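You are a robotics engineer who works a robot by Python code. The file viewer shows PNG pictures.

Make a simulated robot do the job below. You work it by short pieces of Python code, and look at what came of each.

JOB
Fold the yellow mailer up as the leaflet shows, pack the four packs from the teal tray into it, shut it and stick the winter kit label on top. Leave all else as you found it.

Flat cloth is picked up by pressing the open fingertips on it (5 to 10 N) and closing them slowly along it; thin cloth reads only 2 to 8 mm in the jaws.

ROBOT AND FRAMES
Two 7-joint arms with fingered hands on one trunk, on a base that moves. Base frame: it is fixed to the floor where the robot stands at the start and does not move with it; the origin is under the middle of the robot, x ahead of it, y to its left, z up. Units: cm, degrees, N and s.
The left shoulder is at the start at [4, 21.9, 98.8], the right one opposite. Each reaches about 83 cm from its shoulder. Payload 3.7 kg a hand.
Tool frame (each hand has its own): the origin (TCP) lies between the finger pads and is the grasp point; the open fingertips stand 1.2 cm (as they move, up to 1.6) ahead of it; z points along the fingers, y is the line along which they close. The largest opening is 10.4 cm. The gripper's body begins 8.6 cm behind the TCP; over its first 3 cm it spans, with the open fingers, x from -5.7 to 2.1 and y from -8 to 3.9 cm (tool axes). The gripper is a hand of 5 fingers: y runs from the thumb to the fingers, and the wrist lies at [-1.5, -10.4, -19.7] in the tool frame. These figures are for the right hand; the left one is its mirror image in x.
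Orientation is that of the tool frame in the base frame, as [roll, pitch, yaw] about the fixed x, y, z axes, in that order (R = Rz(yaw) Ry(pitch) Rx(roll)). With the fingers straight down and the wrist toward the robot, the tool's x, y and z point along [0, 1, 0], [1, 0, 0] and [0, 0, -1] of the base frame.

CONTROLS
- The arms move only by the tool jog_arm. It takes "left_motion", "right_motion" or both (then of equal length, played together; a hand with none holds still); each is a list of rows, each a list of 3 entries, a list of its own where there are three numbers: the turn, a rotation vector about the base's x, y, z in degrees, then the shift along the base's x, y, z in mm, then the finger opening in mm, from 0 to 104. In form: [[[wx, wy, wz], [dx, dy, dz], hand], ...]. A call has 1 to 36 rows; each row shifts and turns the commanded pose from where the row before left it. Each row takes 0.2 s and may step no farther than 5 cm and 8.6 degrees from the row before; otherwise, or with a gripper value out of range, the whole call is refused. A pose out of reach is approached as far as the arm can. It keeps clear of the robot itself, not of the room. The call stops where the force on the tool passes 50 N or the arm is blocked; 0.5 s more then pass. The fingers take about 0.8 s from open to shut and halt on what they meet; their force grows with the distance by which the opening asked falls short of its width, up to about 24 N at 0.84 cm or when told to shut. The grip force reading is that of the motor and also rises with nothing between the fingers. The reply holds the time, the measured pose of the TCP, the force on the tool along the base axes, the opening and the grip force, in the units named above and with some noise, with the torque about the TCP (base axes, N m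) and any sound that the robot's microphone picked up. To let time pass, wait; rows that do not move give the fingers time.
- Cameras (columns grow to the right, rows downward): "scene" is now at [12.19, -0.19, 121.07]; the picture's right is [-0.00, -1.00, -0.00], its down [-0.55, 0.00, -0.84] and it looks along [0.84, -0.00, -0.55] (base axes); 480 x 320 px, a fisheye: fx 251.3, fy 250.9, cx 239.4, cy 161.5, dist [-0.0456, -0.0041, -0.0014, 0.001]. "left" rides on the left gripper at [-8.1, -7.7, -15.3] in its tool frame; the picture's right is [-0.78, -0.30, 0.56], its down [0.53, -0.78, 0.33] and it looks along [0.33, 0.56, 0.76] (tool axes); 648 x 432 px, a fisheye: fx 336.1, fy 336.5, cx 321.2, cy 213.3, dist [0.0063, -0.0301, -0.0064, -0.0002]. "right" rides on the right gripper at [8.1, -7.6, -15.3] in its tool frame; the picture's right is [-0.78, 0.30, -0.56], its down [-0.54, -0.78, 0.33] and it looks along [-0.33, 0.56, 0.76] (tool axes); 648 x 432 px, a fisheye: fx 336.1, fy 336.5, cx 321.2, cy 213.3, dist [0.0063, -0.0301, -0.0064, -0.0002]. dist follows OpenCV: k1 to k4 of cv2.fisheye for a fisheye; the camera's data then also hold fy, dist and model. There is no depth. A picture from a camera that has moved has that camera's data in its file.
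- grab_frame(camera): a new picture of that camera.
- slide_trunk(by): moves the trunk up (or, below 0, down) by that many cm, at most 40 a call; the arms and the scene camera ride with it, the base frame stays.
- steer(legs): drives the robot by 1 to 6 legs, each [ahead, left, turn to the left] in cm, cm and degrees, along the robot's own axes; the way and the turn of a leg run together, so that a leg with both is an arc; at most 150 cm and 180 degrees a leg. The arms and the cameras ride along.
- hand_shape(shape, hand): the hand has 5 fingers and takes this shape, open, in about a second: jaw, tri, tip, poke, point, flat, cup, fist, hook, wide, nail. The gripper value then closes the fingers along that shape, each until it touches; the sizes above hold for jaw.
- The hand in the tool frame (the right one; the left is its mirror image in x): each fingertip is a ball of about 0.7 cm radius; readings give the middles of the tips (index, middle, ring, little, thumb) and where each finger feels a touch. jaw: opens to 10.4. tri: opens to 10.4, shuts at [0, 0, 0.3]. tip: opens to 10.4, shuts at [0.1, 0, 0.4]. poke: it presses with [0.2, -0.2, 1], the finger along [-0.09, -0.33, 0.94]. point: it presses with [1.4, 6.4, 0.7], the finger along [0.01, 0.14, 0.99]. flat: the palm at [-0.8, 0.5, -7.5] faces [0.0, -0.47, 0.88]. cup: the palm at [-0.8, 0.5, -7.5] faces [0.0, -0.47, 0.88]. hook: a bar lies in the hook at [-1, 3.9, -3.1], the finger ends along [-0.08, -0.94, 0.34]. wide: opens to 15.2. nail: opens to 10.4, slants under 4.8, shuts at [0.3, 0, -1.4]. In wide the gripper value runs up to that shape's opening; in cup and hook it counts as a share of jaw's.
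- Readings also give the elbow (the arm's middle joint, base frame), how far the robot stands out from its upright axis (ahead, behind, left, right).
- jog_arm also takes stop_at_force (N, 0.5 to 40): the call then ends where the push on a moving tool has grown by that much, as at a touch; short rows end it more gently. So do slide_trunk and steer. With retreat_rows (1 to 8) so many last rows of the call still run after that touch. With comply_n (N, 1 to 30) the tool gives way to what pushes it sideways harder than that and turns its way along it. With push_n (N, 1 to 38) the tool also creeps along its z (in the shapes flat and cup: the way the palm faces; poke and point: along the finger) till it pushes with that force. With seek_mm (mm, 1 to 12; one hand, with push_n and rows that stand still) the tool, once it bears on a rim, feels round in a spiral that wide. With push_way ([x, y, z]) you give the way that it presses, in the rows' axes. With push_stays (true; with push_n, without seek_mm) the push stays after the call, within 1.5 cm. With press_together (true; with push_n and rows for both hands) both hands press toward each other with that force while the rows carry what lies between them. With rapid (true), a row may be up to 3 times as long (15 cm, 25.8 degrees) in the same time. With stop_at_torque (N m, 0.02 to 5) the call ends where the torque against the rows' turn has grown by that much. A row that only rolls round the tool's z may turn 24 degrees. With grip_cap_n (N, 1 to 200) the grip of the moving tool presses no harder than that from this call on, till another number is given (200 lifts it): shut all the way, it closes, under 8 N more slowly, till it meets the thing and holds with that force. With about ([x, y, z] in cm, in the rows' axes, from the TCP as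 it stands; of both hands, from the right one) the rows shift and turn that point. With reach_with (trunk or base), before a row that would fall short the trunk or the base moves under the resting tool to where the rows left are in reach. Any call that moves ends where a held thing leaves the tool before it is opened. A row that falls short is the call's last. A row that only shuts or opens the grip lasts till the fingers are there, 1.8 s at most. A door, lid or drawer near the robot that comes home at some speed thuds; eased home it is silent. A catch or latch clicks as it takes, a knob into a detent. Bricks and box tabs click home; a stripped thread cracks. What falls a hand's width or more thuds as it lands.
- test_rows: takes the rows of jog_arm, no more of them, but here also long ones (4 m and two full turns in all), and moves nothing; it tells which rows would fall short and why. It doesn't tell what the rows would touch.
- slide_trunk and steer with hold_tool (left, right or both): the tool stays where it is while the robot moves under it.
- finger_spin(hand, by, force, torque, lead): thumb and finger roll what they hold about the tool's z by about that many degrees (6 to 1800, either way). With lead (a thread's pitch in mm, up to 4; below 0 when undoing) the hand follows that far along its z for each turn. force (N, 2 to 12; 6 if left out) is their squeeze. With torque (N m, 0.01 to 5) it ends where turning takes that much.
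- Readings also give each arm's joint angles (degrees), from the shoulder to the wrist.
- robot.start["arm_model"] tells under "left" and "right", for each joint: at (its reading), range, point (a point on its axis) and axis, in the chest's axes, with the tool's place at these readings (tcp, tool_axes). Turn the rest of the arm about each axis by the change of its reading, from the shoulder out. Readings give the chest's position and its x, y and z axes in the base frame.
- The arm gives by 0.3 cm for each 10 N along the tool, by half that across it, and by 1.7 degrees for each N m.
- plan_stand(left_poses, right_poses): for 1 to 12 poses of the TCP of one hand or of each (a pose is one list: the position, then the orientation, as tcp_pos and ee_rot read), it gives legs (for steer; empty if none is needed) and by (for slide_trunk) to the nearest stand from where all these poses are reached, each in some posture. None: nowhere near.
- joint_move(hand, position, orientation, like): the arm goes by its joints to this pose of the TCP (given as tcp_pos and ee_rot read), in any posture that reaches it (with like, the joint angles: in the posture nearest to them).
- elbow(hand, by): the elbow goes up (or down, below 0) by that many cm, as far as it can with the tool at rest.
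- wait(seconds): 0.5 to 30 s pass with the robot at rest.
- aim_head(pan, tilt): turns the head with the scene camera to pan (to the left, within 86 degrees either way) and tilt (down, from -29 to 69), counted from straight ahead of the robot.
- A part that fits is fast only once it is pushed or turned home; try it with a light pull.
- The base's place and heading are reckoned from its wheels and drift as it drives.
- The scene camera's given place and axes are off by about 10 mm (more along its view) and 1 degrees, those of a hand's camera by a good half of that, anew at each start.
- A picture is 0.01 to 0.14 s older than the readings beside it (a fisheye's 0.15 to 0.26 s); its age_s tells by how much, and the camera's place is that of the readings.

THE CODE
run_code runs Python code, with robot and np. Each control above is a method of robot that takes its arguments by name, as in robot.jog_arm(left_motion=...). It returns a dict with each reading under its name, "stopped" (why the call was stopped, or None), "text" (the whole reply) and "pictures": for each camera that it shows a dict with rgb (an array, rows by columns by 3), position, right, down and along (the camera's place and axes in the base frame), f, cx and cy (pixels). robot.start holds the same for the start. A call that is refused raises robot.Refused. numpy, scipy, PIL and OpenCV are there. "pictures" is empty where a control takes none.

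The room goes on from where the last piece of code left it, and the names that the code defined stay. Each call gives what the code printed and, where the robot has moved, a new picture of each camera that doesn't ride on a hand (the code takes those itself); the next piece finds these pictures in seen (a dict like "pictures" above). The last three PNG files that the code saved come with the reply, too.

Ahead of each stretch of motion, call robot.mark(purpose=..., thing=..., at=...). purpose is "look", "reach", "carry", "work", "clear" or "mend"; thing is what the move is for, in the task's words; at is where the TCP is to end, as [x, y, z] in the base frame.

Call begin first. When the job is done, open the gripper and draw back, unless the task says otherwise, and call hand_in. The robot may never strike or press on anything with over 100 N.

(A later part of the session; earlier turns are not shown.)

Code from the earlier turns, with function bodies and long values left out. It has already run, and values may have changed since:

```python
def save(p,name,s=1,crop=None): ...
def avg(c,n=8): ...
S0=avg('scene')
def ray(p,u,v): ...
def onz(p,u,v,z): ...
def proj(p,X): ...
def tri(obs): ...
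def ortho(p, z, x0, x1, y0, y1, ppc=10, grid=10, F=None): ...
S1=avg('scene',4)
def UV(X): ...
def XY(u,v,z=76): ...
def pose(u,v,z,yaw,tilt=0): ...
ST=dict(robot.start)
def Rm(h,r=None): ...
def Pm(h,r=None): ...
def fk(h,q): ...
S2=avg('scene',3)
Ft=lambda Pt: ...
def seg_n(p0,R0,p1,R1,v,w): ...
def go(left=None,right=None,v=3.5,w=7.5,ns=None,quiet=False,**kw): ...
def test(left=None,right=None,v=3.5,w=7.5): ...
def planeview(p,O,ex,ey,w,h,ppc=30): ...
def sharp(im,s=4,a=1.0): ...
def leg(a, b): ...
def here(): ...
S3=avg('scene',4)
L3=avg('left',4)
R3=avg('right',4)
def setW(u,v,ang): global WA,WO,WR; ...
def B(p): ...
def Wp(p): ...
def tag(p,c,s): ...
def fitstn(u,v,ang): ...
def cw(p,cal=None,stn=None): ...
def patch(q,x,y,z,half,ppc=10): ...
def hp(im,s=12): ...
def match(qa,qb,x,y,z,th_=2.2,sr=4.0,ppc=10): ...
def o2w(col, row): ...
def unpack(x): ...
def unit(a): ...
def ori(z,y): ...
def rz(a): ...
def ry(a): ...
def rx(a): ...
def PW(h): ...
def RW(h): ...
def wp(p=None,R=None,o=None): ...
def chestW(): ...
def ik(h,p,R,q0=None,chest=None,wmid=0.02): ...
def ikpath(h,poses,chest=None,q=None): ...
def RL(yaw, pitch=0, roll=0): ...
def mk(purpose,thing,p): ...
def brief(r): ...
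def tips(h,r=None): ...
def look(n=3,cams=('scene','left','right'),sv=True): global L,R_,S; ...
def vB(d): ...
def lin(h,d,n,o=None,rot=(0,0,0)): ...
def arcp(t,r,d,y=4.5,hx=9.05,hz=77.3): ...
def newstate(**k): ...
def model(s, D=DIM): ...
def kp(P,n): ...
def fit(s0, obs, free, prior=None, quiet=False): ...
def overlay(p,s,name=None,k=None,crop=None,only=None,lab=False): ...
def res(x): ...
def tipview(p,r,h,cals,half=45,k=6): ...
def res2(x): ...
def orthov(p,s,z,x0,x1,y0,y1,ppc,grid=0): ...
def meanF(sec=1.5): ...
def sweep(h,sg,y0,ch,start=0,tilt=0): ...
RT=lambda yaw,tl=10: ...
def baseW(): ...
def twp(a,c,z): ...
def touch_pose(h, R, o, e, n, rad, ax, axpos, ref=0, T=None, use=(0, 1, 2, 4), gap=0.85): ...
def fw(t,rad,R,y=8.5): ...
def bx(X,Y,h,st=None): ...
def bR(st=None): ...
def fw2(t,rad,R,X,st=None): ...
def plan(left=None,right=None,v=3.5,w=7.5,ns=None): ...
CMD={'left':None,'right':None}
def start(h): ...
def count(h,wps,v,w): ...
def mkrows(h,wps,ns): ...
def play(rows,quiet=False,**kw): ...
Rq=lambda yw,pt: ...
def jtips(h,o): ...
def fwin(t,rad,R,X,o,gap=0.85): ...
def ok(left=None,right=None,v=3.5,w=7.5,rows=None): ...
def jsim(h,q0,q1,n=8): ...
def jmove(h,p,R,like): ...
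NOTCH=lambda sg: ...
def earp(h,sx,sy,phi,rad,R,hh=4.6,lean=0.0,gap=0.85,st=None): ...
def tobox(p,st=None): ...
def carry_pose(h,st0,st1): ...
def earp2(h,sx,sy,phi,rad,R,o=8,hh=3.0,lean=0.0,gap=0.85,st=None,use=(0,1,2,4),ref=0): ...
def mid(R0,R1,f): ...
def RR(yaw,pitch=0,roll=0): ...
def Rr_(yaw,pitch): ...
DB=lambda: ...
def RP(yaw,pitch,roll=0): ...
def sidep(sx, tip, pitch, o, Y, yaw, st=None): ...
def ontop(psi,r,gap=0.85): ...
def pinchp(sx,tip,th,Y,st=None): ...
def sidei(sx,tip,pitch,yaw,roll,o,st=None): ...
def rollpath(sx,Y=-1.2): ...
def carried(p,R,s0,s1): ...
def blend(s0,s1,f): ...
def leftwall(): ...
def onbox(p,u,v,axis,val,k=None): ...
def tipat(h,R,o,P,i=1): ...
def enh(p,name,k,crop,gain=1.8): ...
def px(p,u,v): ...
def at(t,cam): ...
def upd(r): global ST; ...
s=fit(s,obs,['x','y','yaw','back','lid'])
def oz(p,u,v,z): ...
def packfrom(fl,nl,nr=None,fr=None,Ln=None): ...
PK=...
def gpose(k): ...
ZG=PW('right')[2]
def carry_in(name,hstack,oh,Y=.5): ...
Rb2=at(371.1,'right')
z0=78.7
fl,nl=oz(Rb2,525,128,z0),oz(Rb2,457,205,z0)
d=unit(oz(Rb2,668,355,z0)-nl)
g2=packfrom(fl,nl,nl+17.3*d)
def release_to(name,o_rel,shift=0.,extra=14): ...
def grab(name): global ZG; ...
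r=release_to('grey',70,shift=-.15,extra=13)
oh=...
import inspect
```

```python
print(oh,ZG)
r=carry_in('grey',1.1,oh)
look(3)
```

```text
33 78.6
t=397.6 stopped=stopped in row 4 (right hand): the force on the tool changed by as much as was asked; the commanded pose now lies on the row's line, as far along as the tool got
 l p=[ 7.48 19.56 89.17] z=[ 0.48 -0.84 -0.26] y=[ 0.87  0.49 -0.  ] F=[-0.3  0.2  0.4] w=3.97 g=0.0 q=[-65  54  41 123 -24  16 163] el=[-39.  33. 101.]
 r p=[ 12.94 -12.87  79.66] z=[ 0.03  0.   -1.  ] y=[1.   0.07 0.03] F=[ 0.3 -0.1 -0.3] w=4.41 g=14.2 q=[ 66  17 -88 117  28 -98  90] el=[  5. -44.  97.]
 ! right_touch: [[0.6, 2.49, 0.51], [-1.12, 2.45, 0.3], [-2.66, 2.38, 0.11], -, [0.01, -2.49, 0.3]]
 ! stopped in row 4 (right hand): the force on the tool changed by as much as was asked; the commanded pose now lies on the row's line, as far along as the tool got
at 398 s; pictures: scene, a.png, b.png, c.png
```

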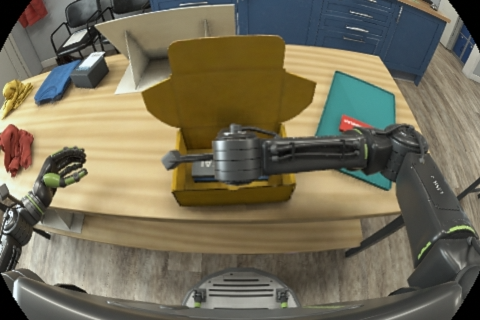

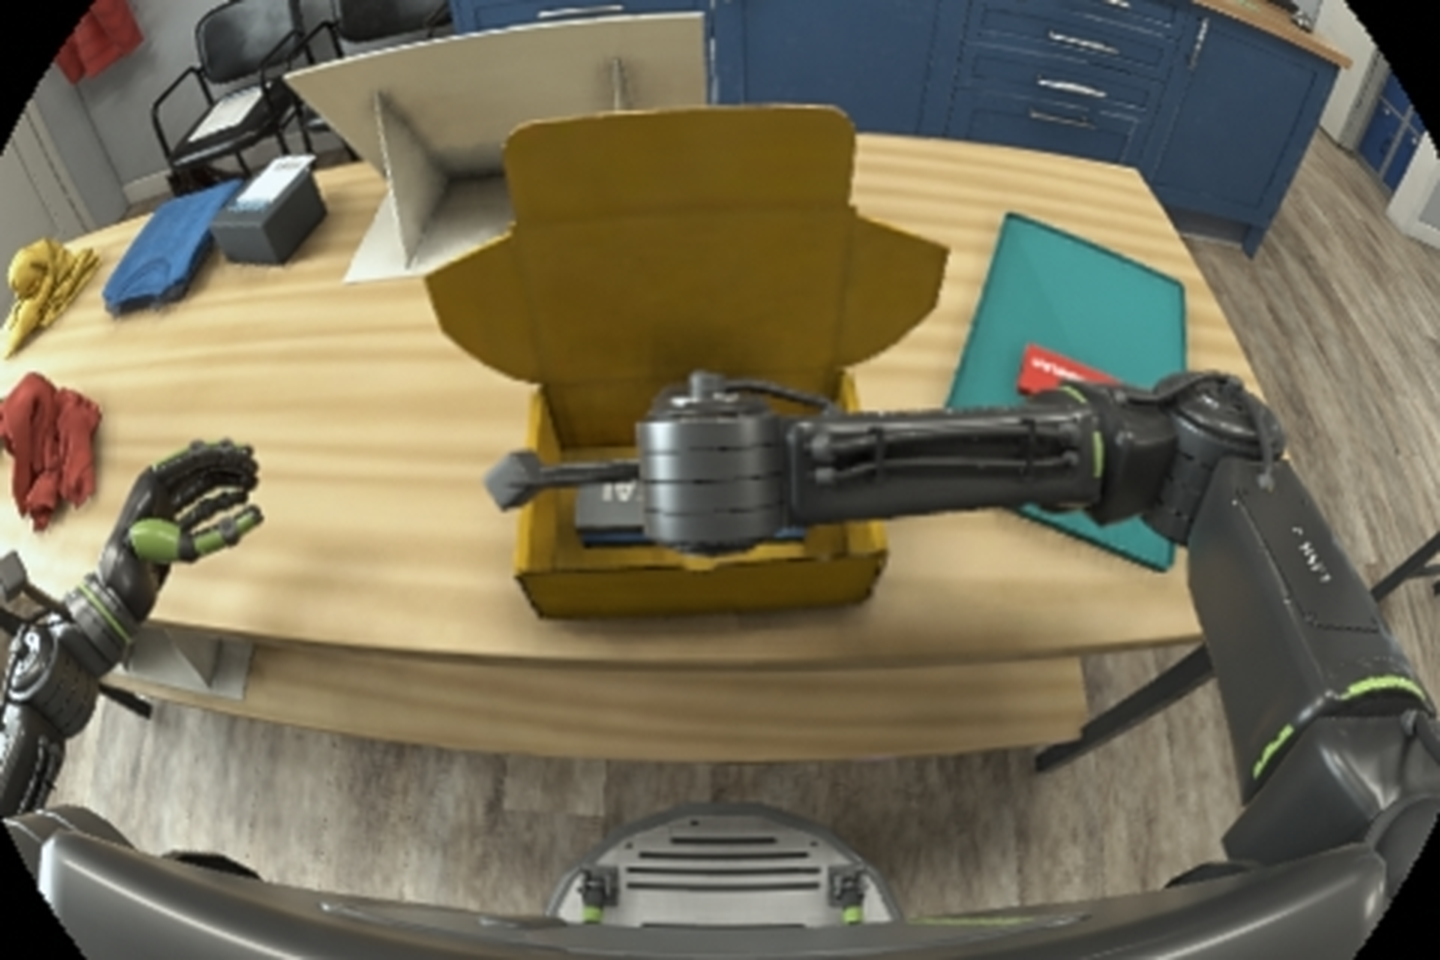

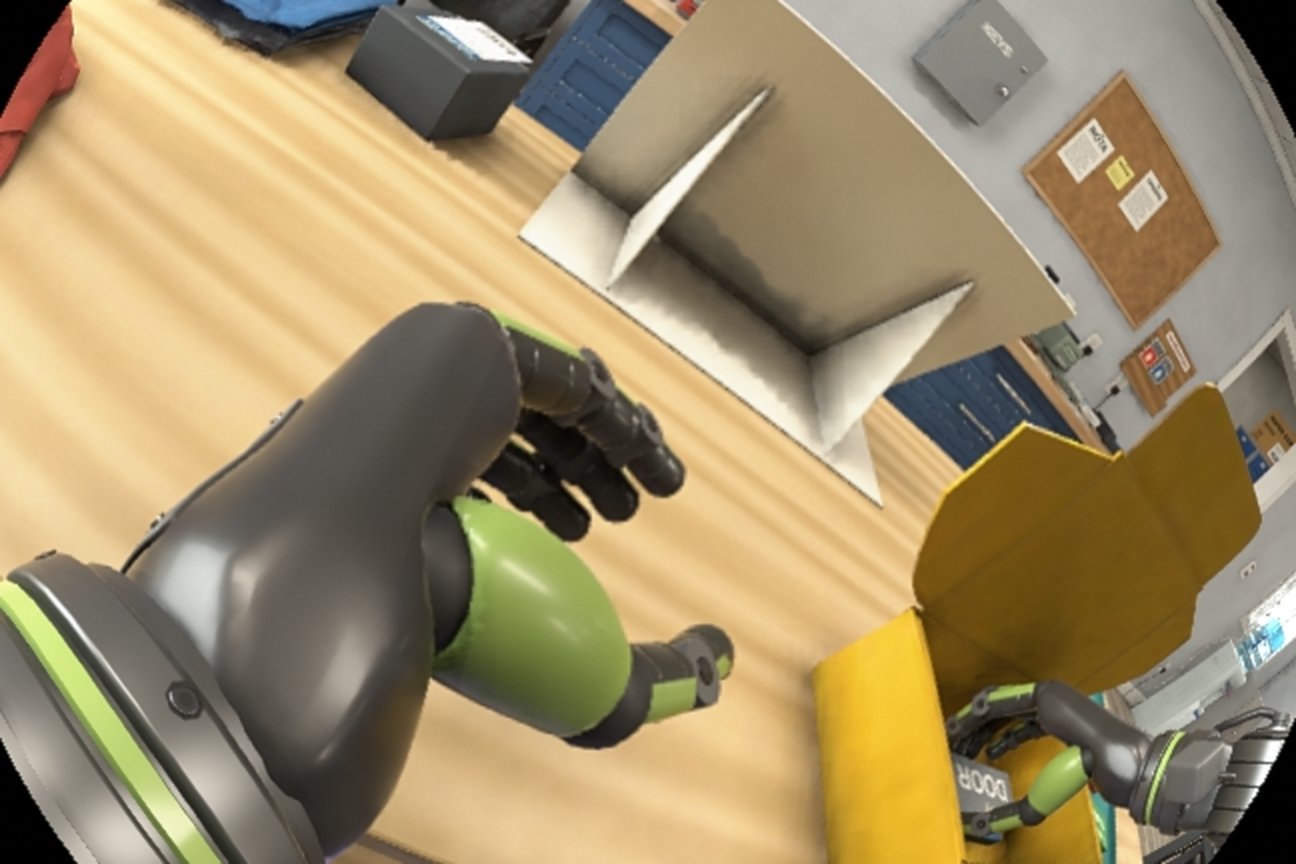

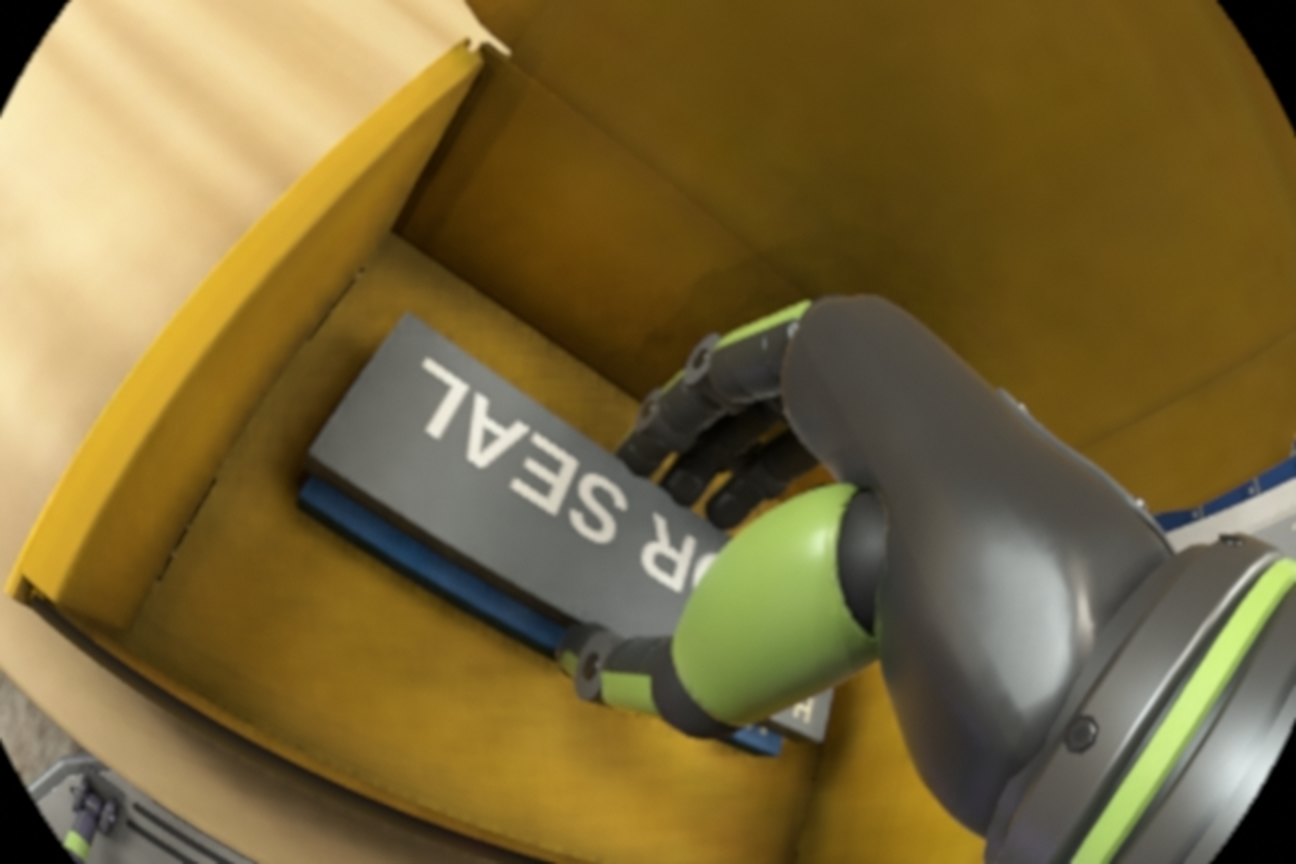

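```python
r=release_to('green',62)
look(3,cams=('scene','right'))
```

```text
t=403.8 stopped=stopped in row 4 (right hand): the force on the tool changed by as much as was asked; the commanded pose now lies on the row's line, as far along as the tool got
 l p=[ 7.36 19.35 89.1 ] z=[ 0.48 -0.84 -0.26] y=[ 0.87  0.49 -0.  ] F=[ 0.  -0.5  0.5] w=3.97 g=0.1 q=[-64  54  41 123 -24  16 163] el=[-39.  32. 101.]
 r p=[ 17.64 -44.85  78.62] z=[ 0.02 -0.01 -1.  ] y=[ 0.91 -0.41  0.02] F=[ 0.4 -0.5  0.3] w=6.41 g=0.1 q=[ 56  64 -75 122  32 -81  86] el=[-10. -65. 101.]
 ! right_touch: [-, -, -, -, [0.42, -4.41, 1.16]]
 ! stopped in row 4 (right hand): the force on the tool changed by as much as was asked; the commanded pose now lies on the row's line, as far along as the tool got
[[ 21.46 -45.86  78.37]
 [ 20.74 -47.46  78.24]
 [ 20.1  -48.96  78.63]
 [ 19.27 -50.05  79.81]
 [ 13.99 -43.2   78.23]]
at 404 s; pictures: scene, a.png, b.png
```

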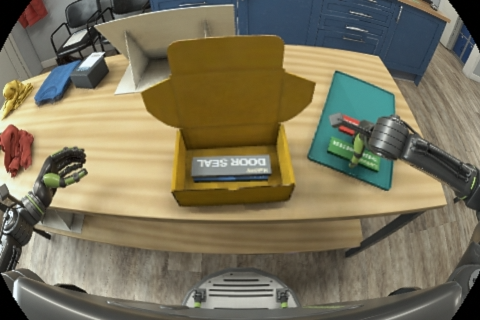

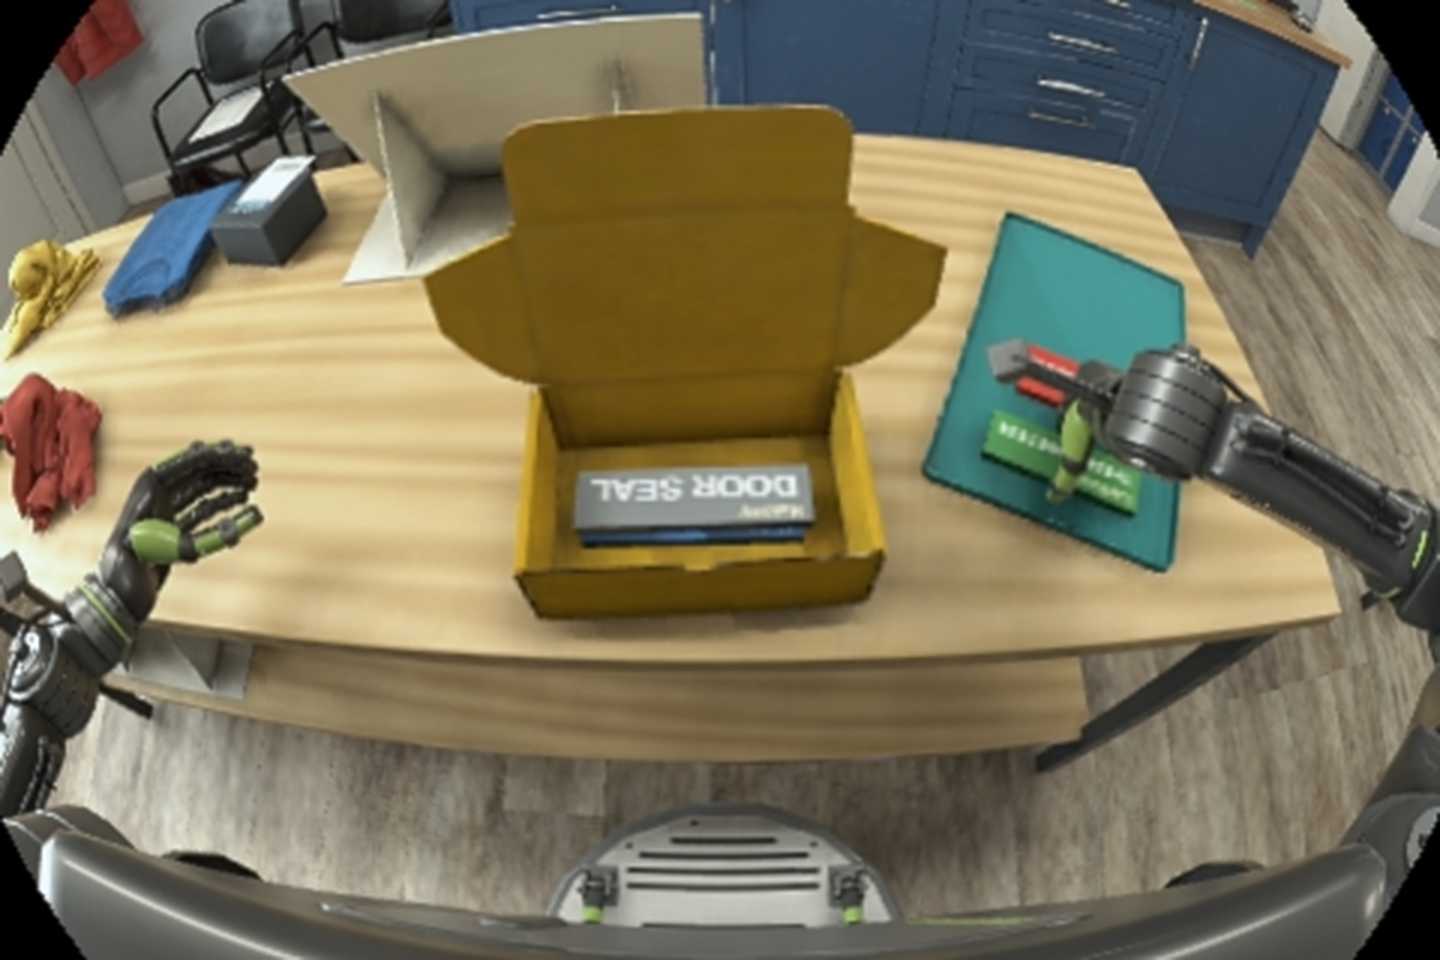

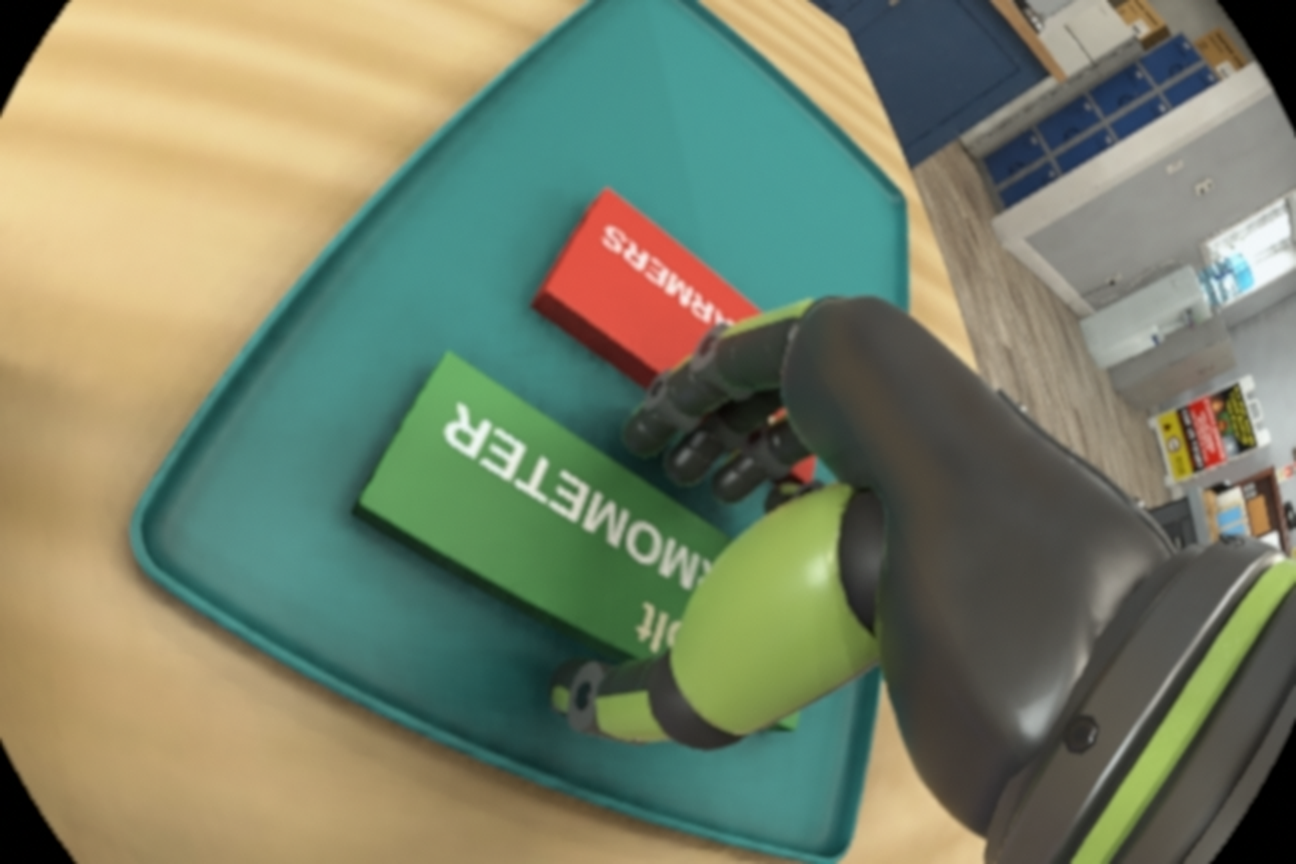

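```python
oh=grab('green')
print(oh,ZG)
if oh and ST['right_gripper_width']>4.0:
    r=carry_in('green',2.6,oh)
look(3,cams=('scene','right'))
```

```text
t=405.6 stopped=None
 l p=[ 7.35 19.34 89.1 ] z=[ 0.48 -0.84 -0.26] y=[ 0.87  0.49 -0.  ] F=[-0.6  0.3  1.4] w=3.97 g=0.2 q=[-64  54  41 123 -24  16 163] el=[-39.  32. 101.]
 r p=[ 17.64 -44.88  78.62] z=[ 0.02 -0.01 -1.  ] y=[ 0.91 -0.41  0.02] F=[-0.  -1.2  3.2] w=4.31 g=13.4 q=[ 56  64 -75 122  32 -81  87] el=[-10. -65. 101.]
 ! left_mean force: [-0.02, -0.1, 0.29]
 ! right_mean force: [0.29, 0.03, 1.34]
 ! right_touch: [[0.61, 2.27, 0.43], [-1.06, 2.31, 0.39], [-2.75, 2.24, 0.0], -, [0.05, -2.79, 0.51]]
t=406.6 stopped=None
 l p=[ 7.36 19.33 89.1 ] z=[ 0.48 -0.84 -0.26] y=[ 0.87  0.49 -0.  ] F=[ 0.3 -1.   0.1] w=3.97 g=0.0 q=[-64  54  41 123 -24  16 163] el=[-39.  32. 101.]
 r p=[ 17.14 -44.61  83.07] z=[ 0.02 -0.01 -1.  ] y=[ 0.91 -0.41  0.02] F=[0.3 0.5 0.1] w=4.25 g=14.5 q=[ 60  66 -71 126  37 -86  84] el=[-10. -66. 103.]
 ! right_touch: [[0.57, 2.33, 0.43], [-1.06, 2.26, 0.35], [-2.82, 2.22, 0.2], -, [-0.13, -2.54, 0.33]]
32 78.62
t=412.8 stopped=stopped in row 5 (right hand): the force on the tool changed by as much as was asked; the commanded pose now lies on the row's line, as far along as the tool got
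 l p=[ 7.38 19.37 89.1 ] z=[ 0.48 -0.84 -0.26] y=[ 0.87  0.49 -0.  ] F=[-0.8  0.1 -0.2] w=3.97 g=0.1 q=[-65  54  42 124 -24  16 163] el=[-39.  32. 101.]
 r p=[ 13.05 -12.93  80.87] z=[ 0.03  0.01 -1.  ] y=[1.   0.07 0.03] F=[ 1.5 -0.7  0.3] w=4.3 g=13.6 q=[ 66  17 -86 118  29 -99  89] el=[  5. -44.  97.]
 ! right_touch: [[0.64, 2.29, 0.45], [-1.16, 2.15, 0.33], [-2.75, 2.22, 0.1], -, [0.04, -2.7, 0.29]]
 ! stopped in row 5 (right hand): the force on the tool changed by as much as was asked; the commanded pose now lies on the row's line, as far along as the tool got
at 413 s; pictures: scene, a.png, b.png
```

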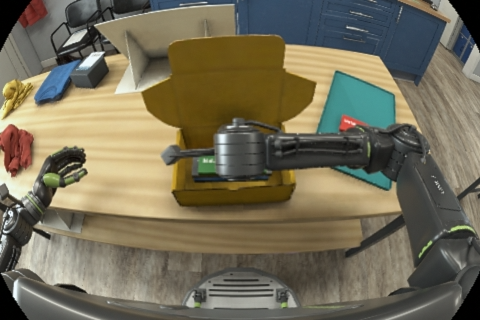

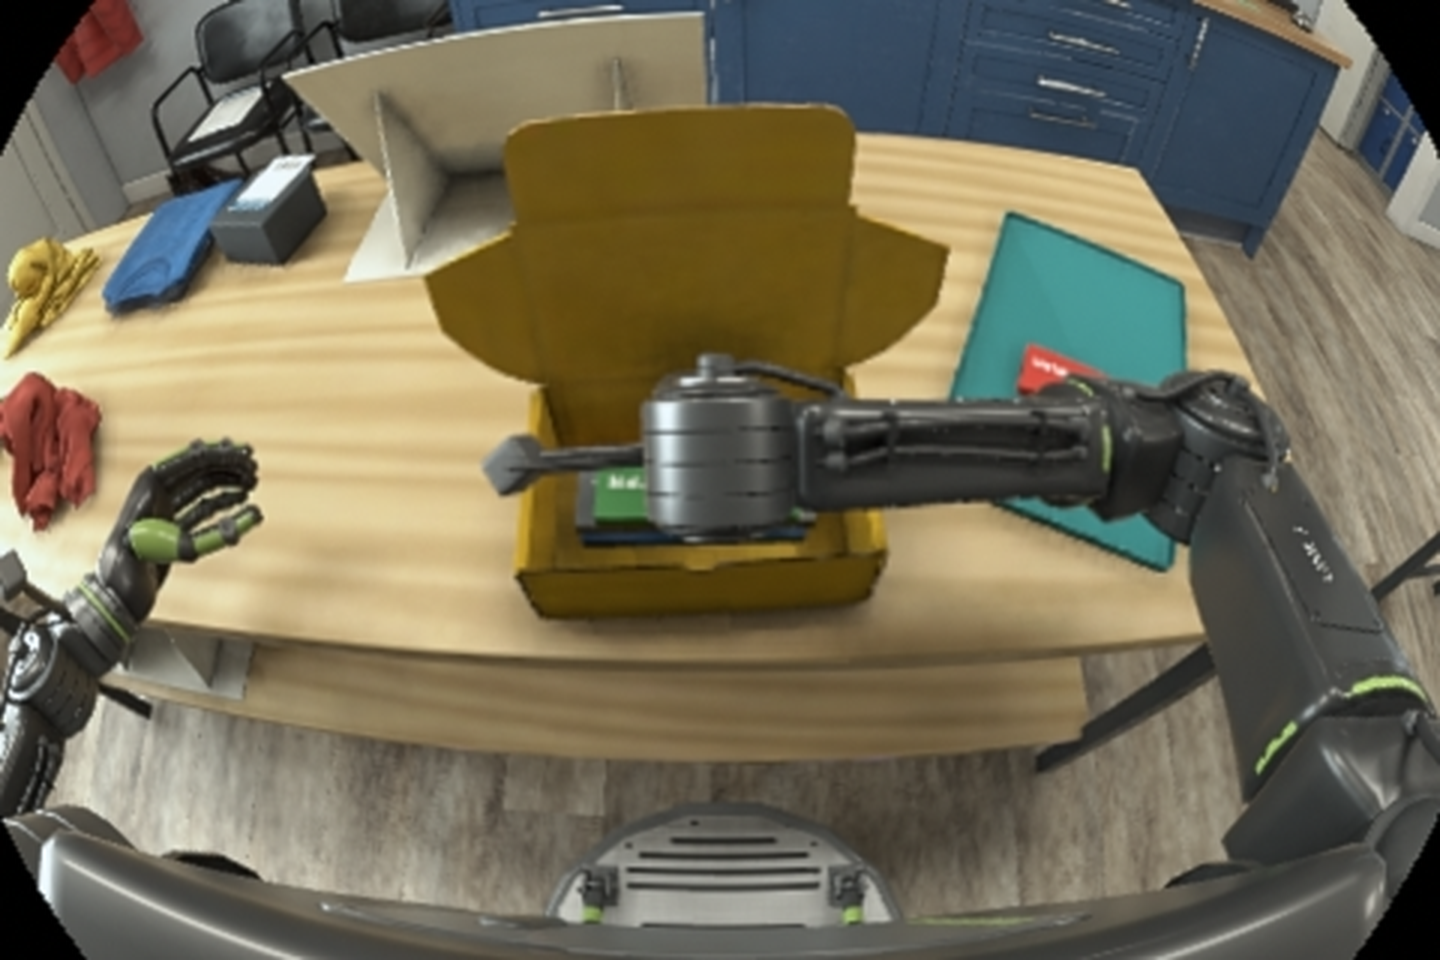

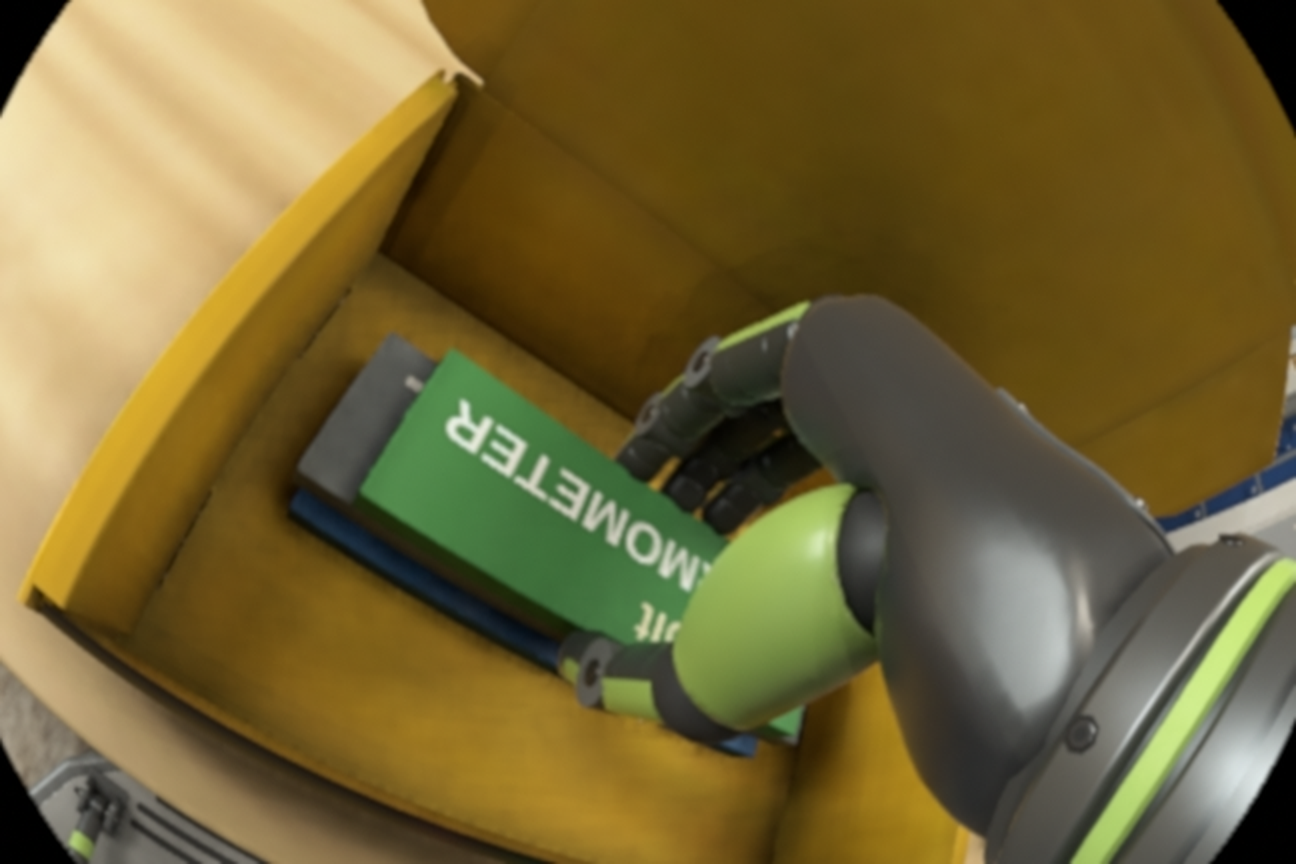

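```python
r=release_to('red',64)
look(3,cams=('scene','right'))
```

```text
t=419.9 stopped=stopped in row 4 (right hand): the force on the tool changed by as much as was asked; the commanded pose now lies on the row's line, as far along as the tool got
 l p=[ 7.39 19.35 89.18] z=[ 0.48 -0.84 -0.26] y=[ 0.87  0.49 -0.  ] F=[ 0.9  1.2 -0.5] w=3.97 g=0.0 q=[-65  54  41 123 -24  16 163] el=[-39.  32. 101.]
 r p=[ 25.86 -48.84  78.63] z=[ 0.02 -0.01 -1.  ] y=[ 0.91 -0.42  0.02] F=[ 0.   0.  -0.6] w=7.21 g=0.1 q=[ 59  59 -71 102  37 -72  74] el=[ -8. -63. 101.]
 ! stopped in row 4 (right hand): the force on the tool changed by as much as was asked; the commanded pose now lies on the row's line, as far along as the tool got
[[ 30.04 -50.08  78.31]
 [ 29.32 -51.85  78.33]
 [ 28.73 -53.11  78.75]
 [ 27.92 -54.33  79.91]
 [ 21.8  -46.99  78.28]]
at 420 s; pictures: scene, a.png, b.png
```

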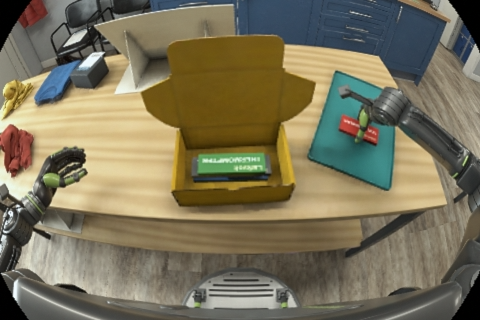

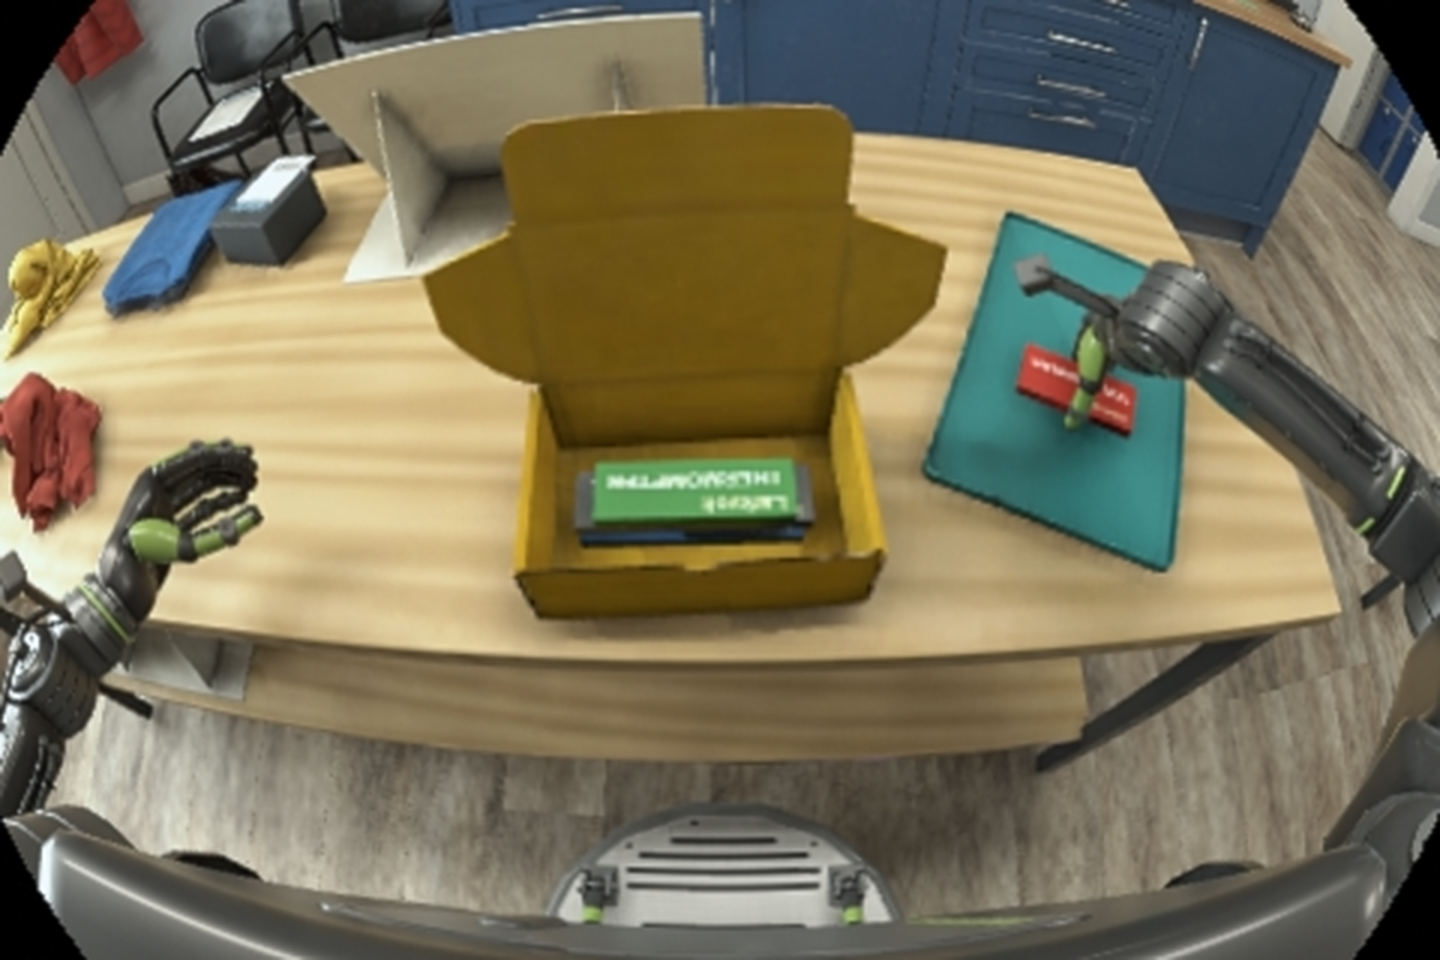

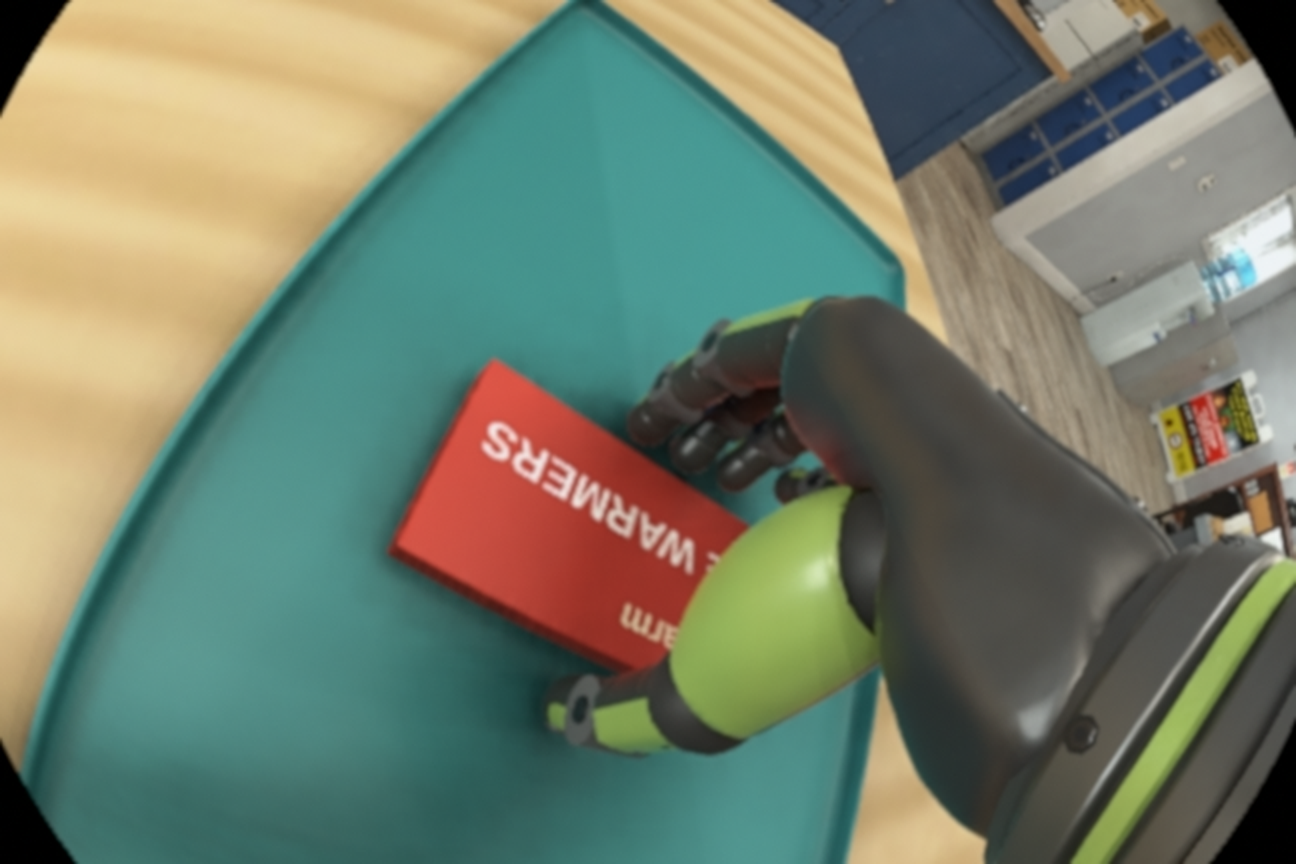

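```python
oh=grab('red')
print(oh,ZG)
if oh and ST['right_gripper_width']>4.9:
    r=carry_in('red',3.7,oh)
look(3,cams=('scene','right'))
```

```text
t=421.4 stopped=None
 l p=[ 7.38 19.35 89.18] z=[ 0.48 -0.84 -0.26] y=[ 0.87  0.49 -0.  ] F=[ 0.2  0.5 -0.5] w=3.97 g=0.1 q=[-65  54  41 123 -24  16 163] el=[-39.  32. 101.]
 r p=[ 25.87 -48.82  78.64] z=[ 0.02 -0.01 -1.  ] y=[ 0.91 -0.42  0.02] F=[0.1 0.3 1.2] w=5.36 g=13.9 q=[ 59  59 -71 102  37 -72  74] el=[ -8. -63. 101.]
 ! left_mean force: [0.04, -0.27, -0.11]
 ! right_mean force: [-0.1, -0.35, 1.57]
 ! right_touch: [[0.56, 2.92, 0.42], [-1.11, 3.0, 0.37], [-2.85, 2.96, 0.13], -, [0.14, -3.11, 0.3]]
t=422.9 stopped=None
 l p=[ 7.39 19.35 89.18] z=[ 0.48 -0.84 -0.26] y=[ 0.87  0.49 -0.  ] F=[-0.   0.4  0.1] w=3.97 g=0.0 q=[-65  54  41 123 -24  16 163] el=[-39.  32. 101.]
 r p=[ 25.22 -48.47  83.05] z=[ 0.02 -0.01 -1.  ] y=[ 0.91 -0.42  0.02] F=[-0.1  1.2 -0.9] w=5.36 g=14.4 q=[ 62  61 -68 107  41 -78  72] el=[ -8. -64. 102.]
 ! right_touch: [[0.59, 3.05, 0.36], [-1.07, 2.98, 0.31], [-2.75, 2.94, 0.03], -, [-0.02, -2.97, 0.32]]
42 78.63
t=429.6 stopped=stopped in row 5 (right hand): the force on the tool changed by as much as was asked; the commanded pose now lies on the row's line, as far along as the tool got
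 l p=[ 7.35 19.51 89.17] z=[ 0.48 -0.84 -0.26] y=[ 0.87  0.49 -0.  ] F=[-0.  -0.2 -0.3] w=3.97 g=0.0 q=[-65  54  41 123 -24  16 163] el=[-39.  32. 101.]
 r p=[ 12.83 -12.86  82.16] z=[ 0.03  0.   -1.  ] y=[1.   0.07 0.03] F=[ 0.7 -0.3  0.4] w=5.35 g=14.1 q=[  68   16  -86  118   31 -100   91] el=[  5. -44.  98.]
 ! right_touch: [[0.53, 2.92, 0.4], [-1.07, 3.03, 0.42], [-2.71, 2.96, 0.09], -, [0.03, -3.04, 0.24]]
 ! stopped in row 5 (right hand): the force on the tool changed by as much as was asked; the commanded pose now lies on the row's line, as far along as the tool got
at 430 s; pictures: scene, a.png, b.png
```

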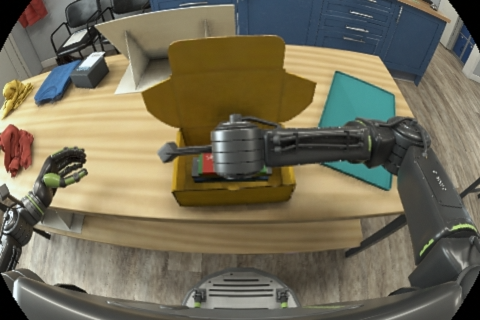

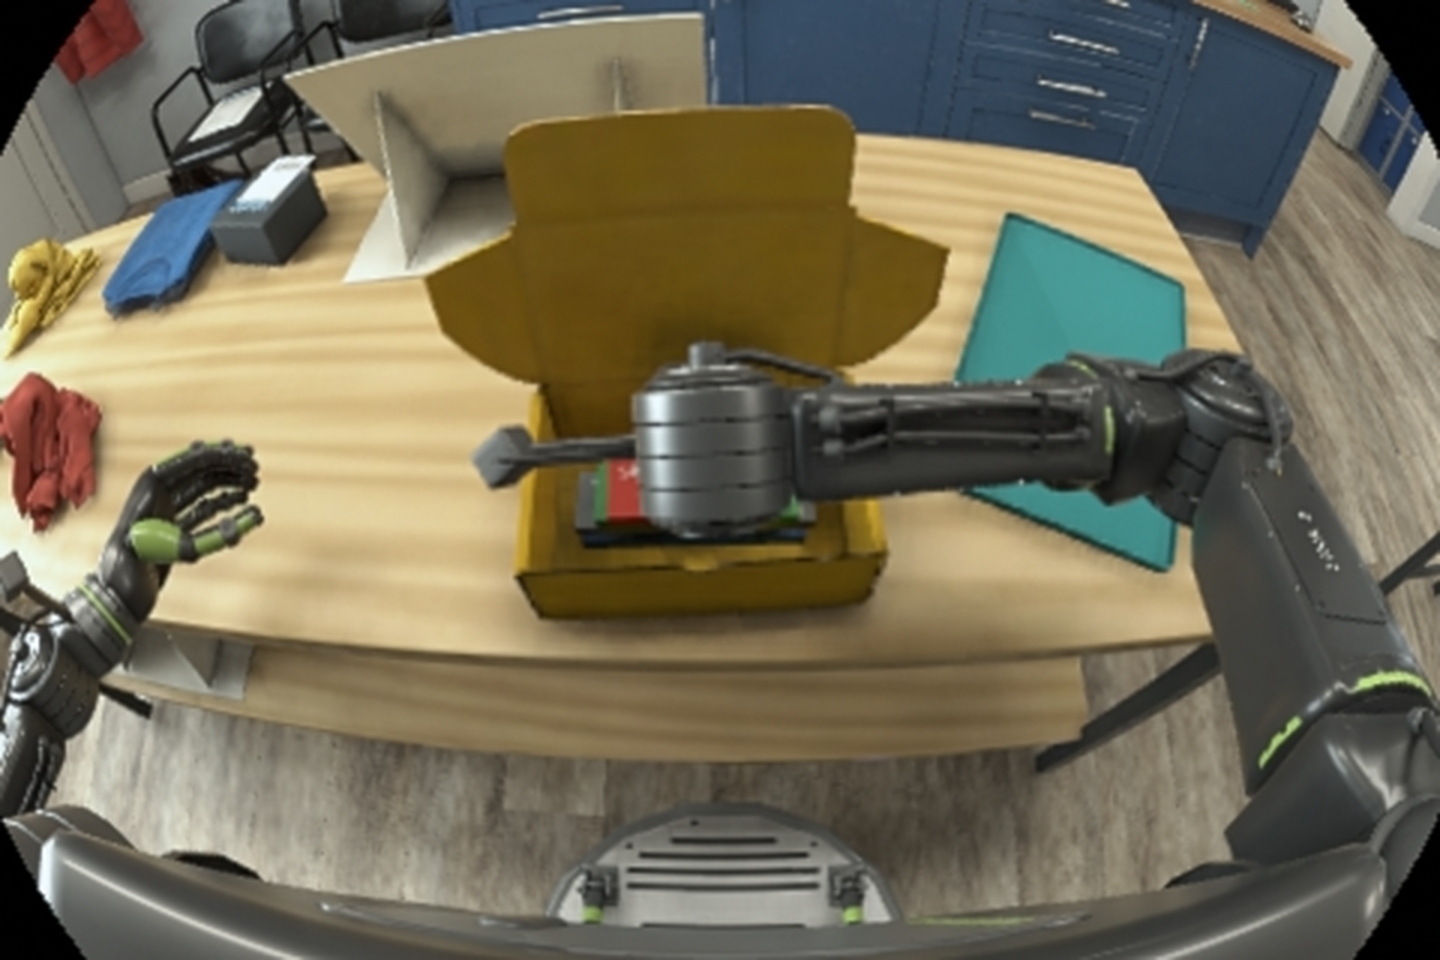

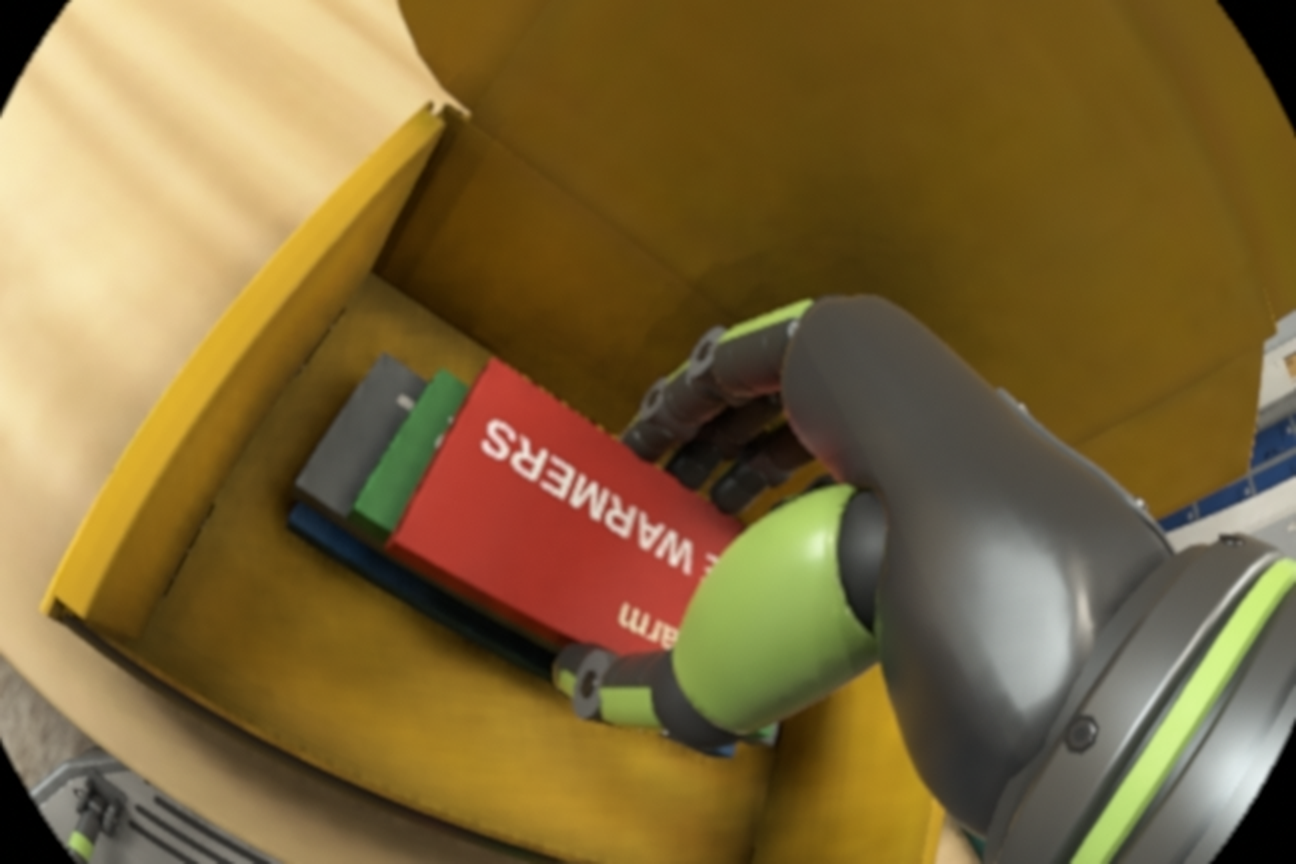

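```python
import os
print(os.listdir('pics')[:10], len(os.listdir('pics')))
from PIL import Image
ims=[S0,S1,S2,S3,L3,R3]
for i,p in enumerate(ims): print(p['rgb'].shape, p['rgb'].dtype)
W_=Image.new('RGB',(1950,870))
for i,p in enumerate(ims):
    im_=Image.fromarray(np.clip(p['rgb'],0,255).astype(np.uint8)).resize((648,432))
    W_.paste(im_,((i%3)*650,(i//3)*435))
W_.save('a.png')
```

```text
['213_right.png', '738_right.png', '321_left.json', '645_scene.json', '220_scene.json', '001_scene.png', '371_right.json', '909_right.json', '507_left.png', '088_left.png'] 1490
(320, 480, 3) uint8
(320, 480, 3) uint8
(320, 480, 3) uint8
(320, 480, 3) uint8
(432, 648, 3) uint8
(432, 648, 3) uint8
at 430 s; pictures: a.png
```

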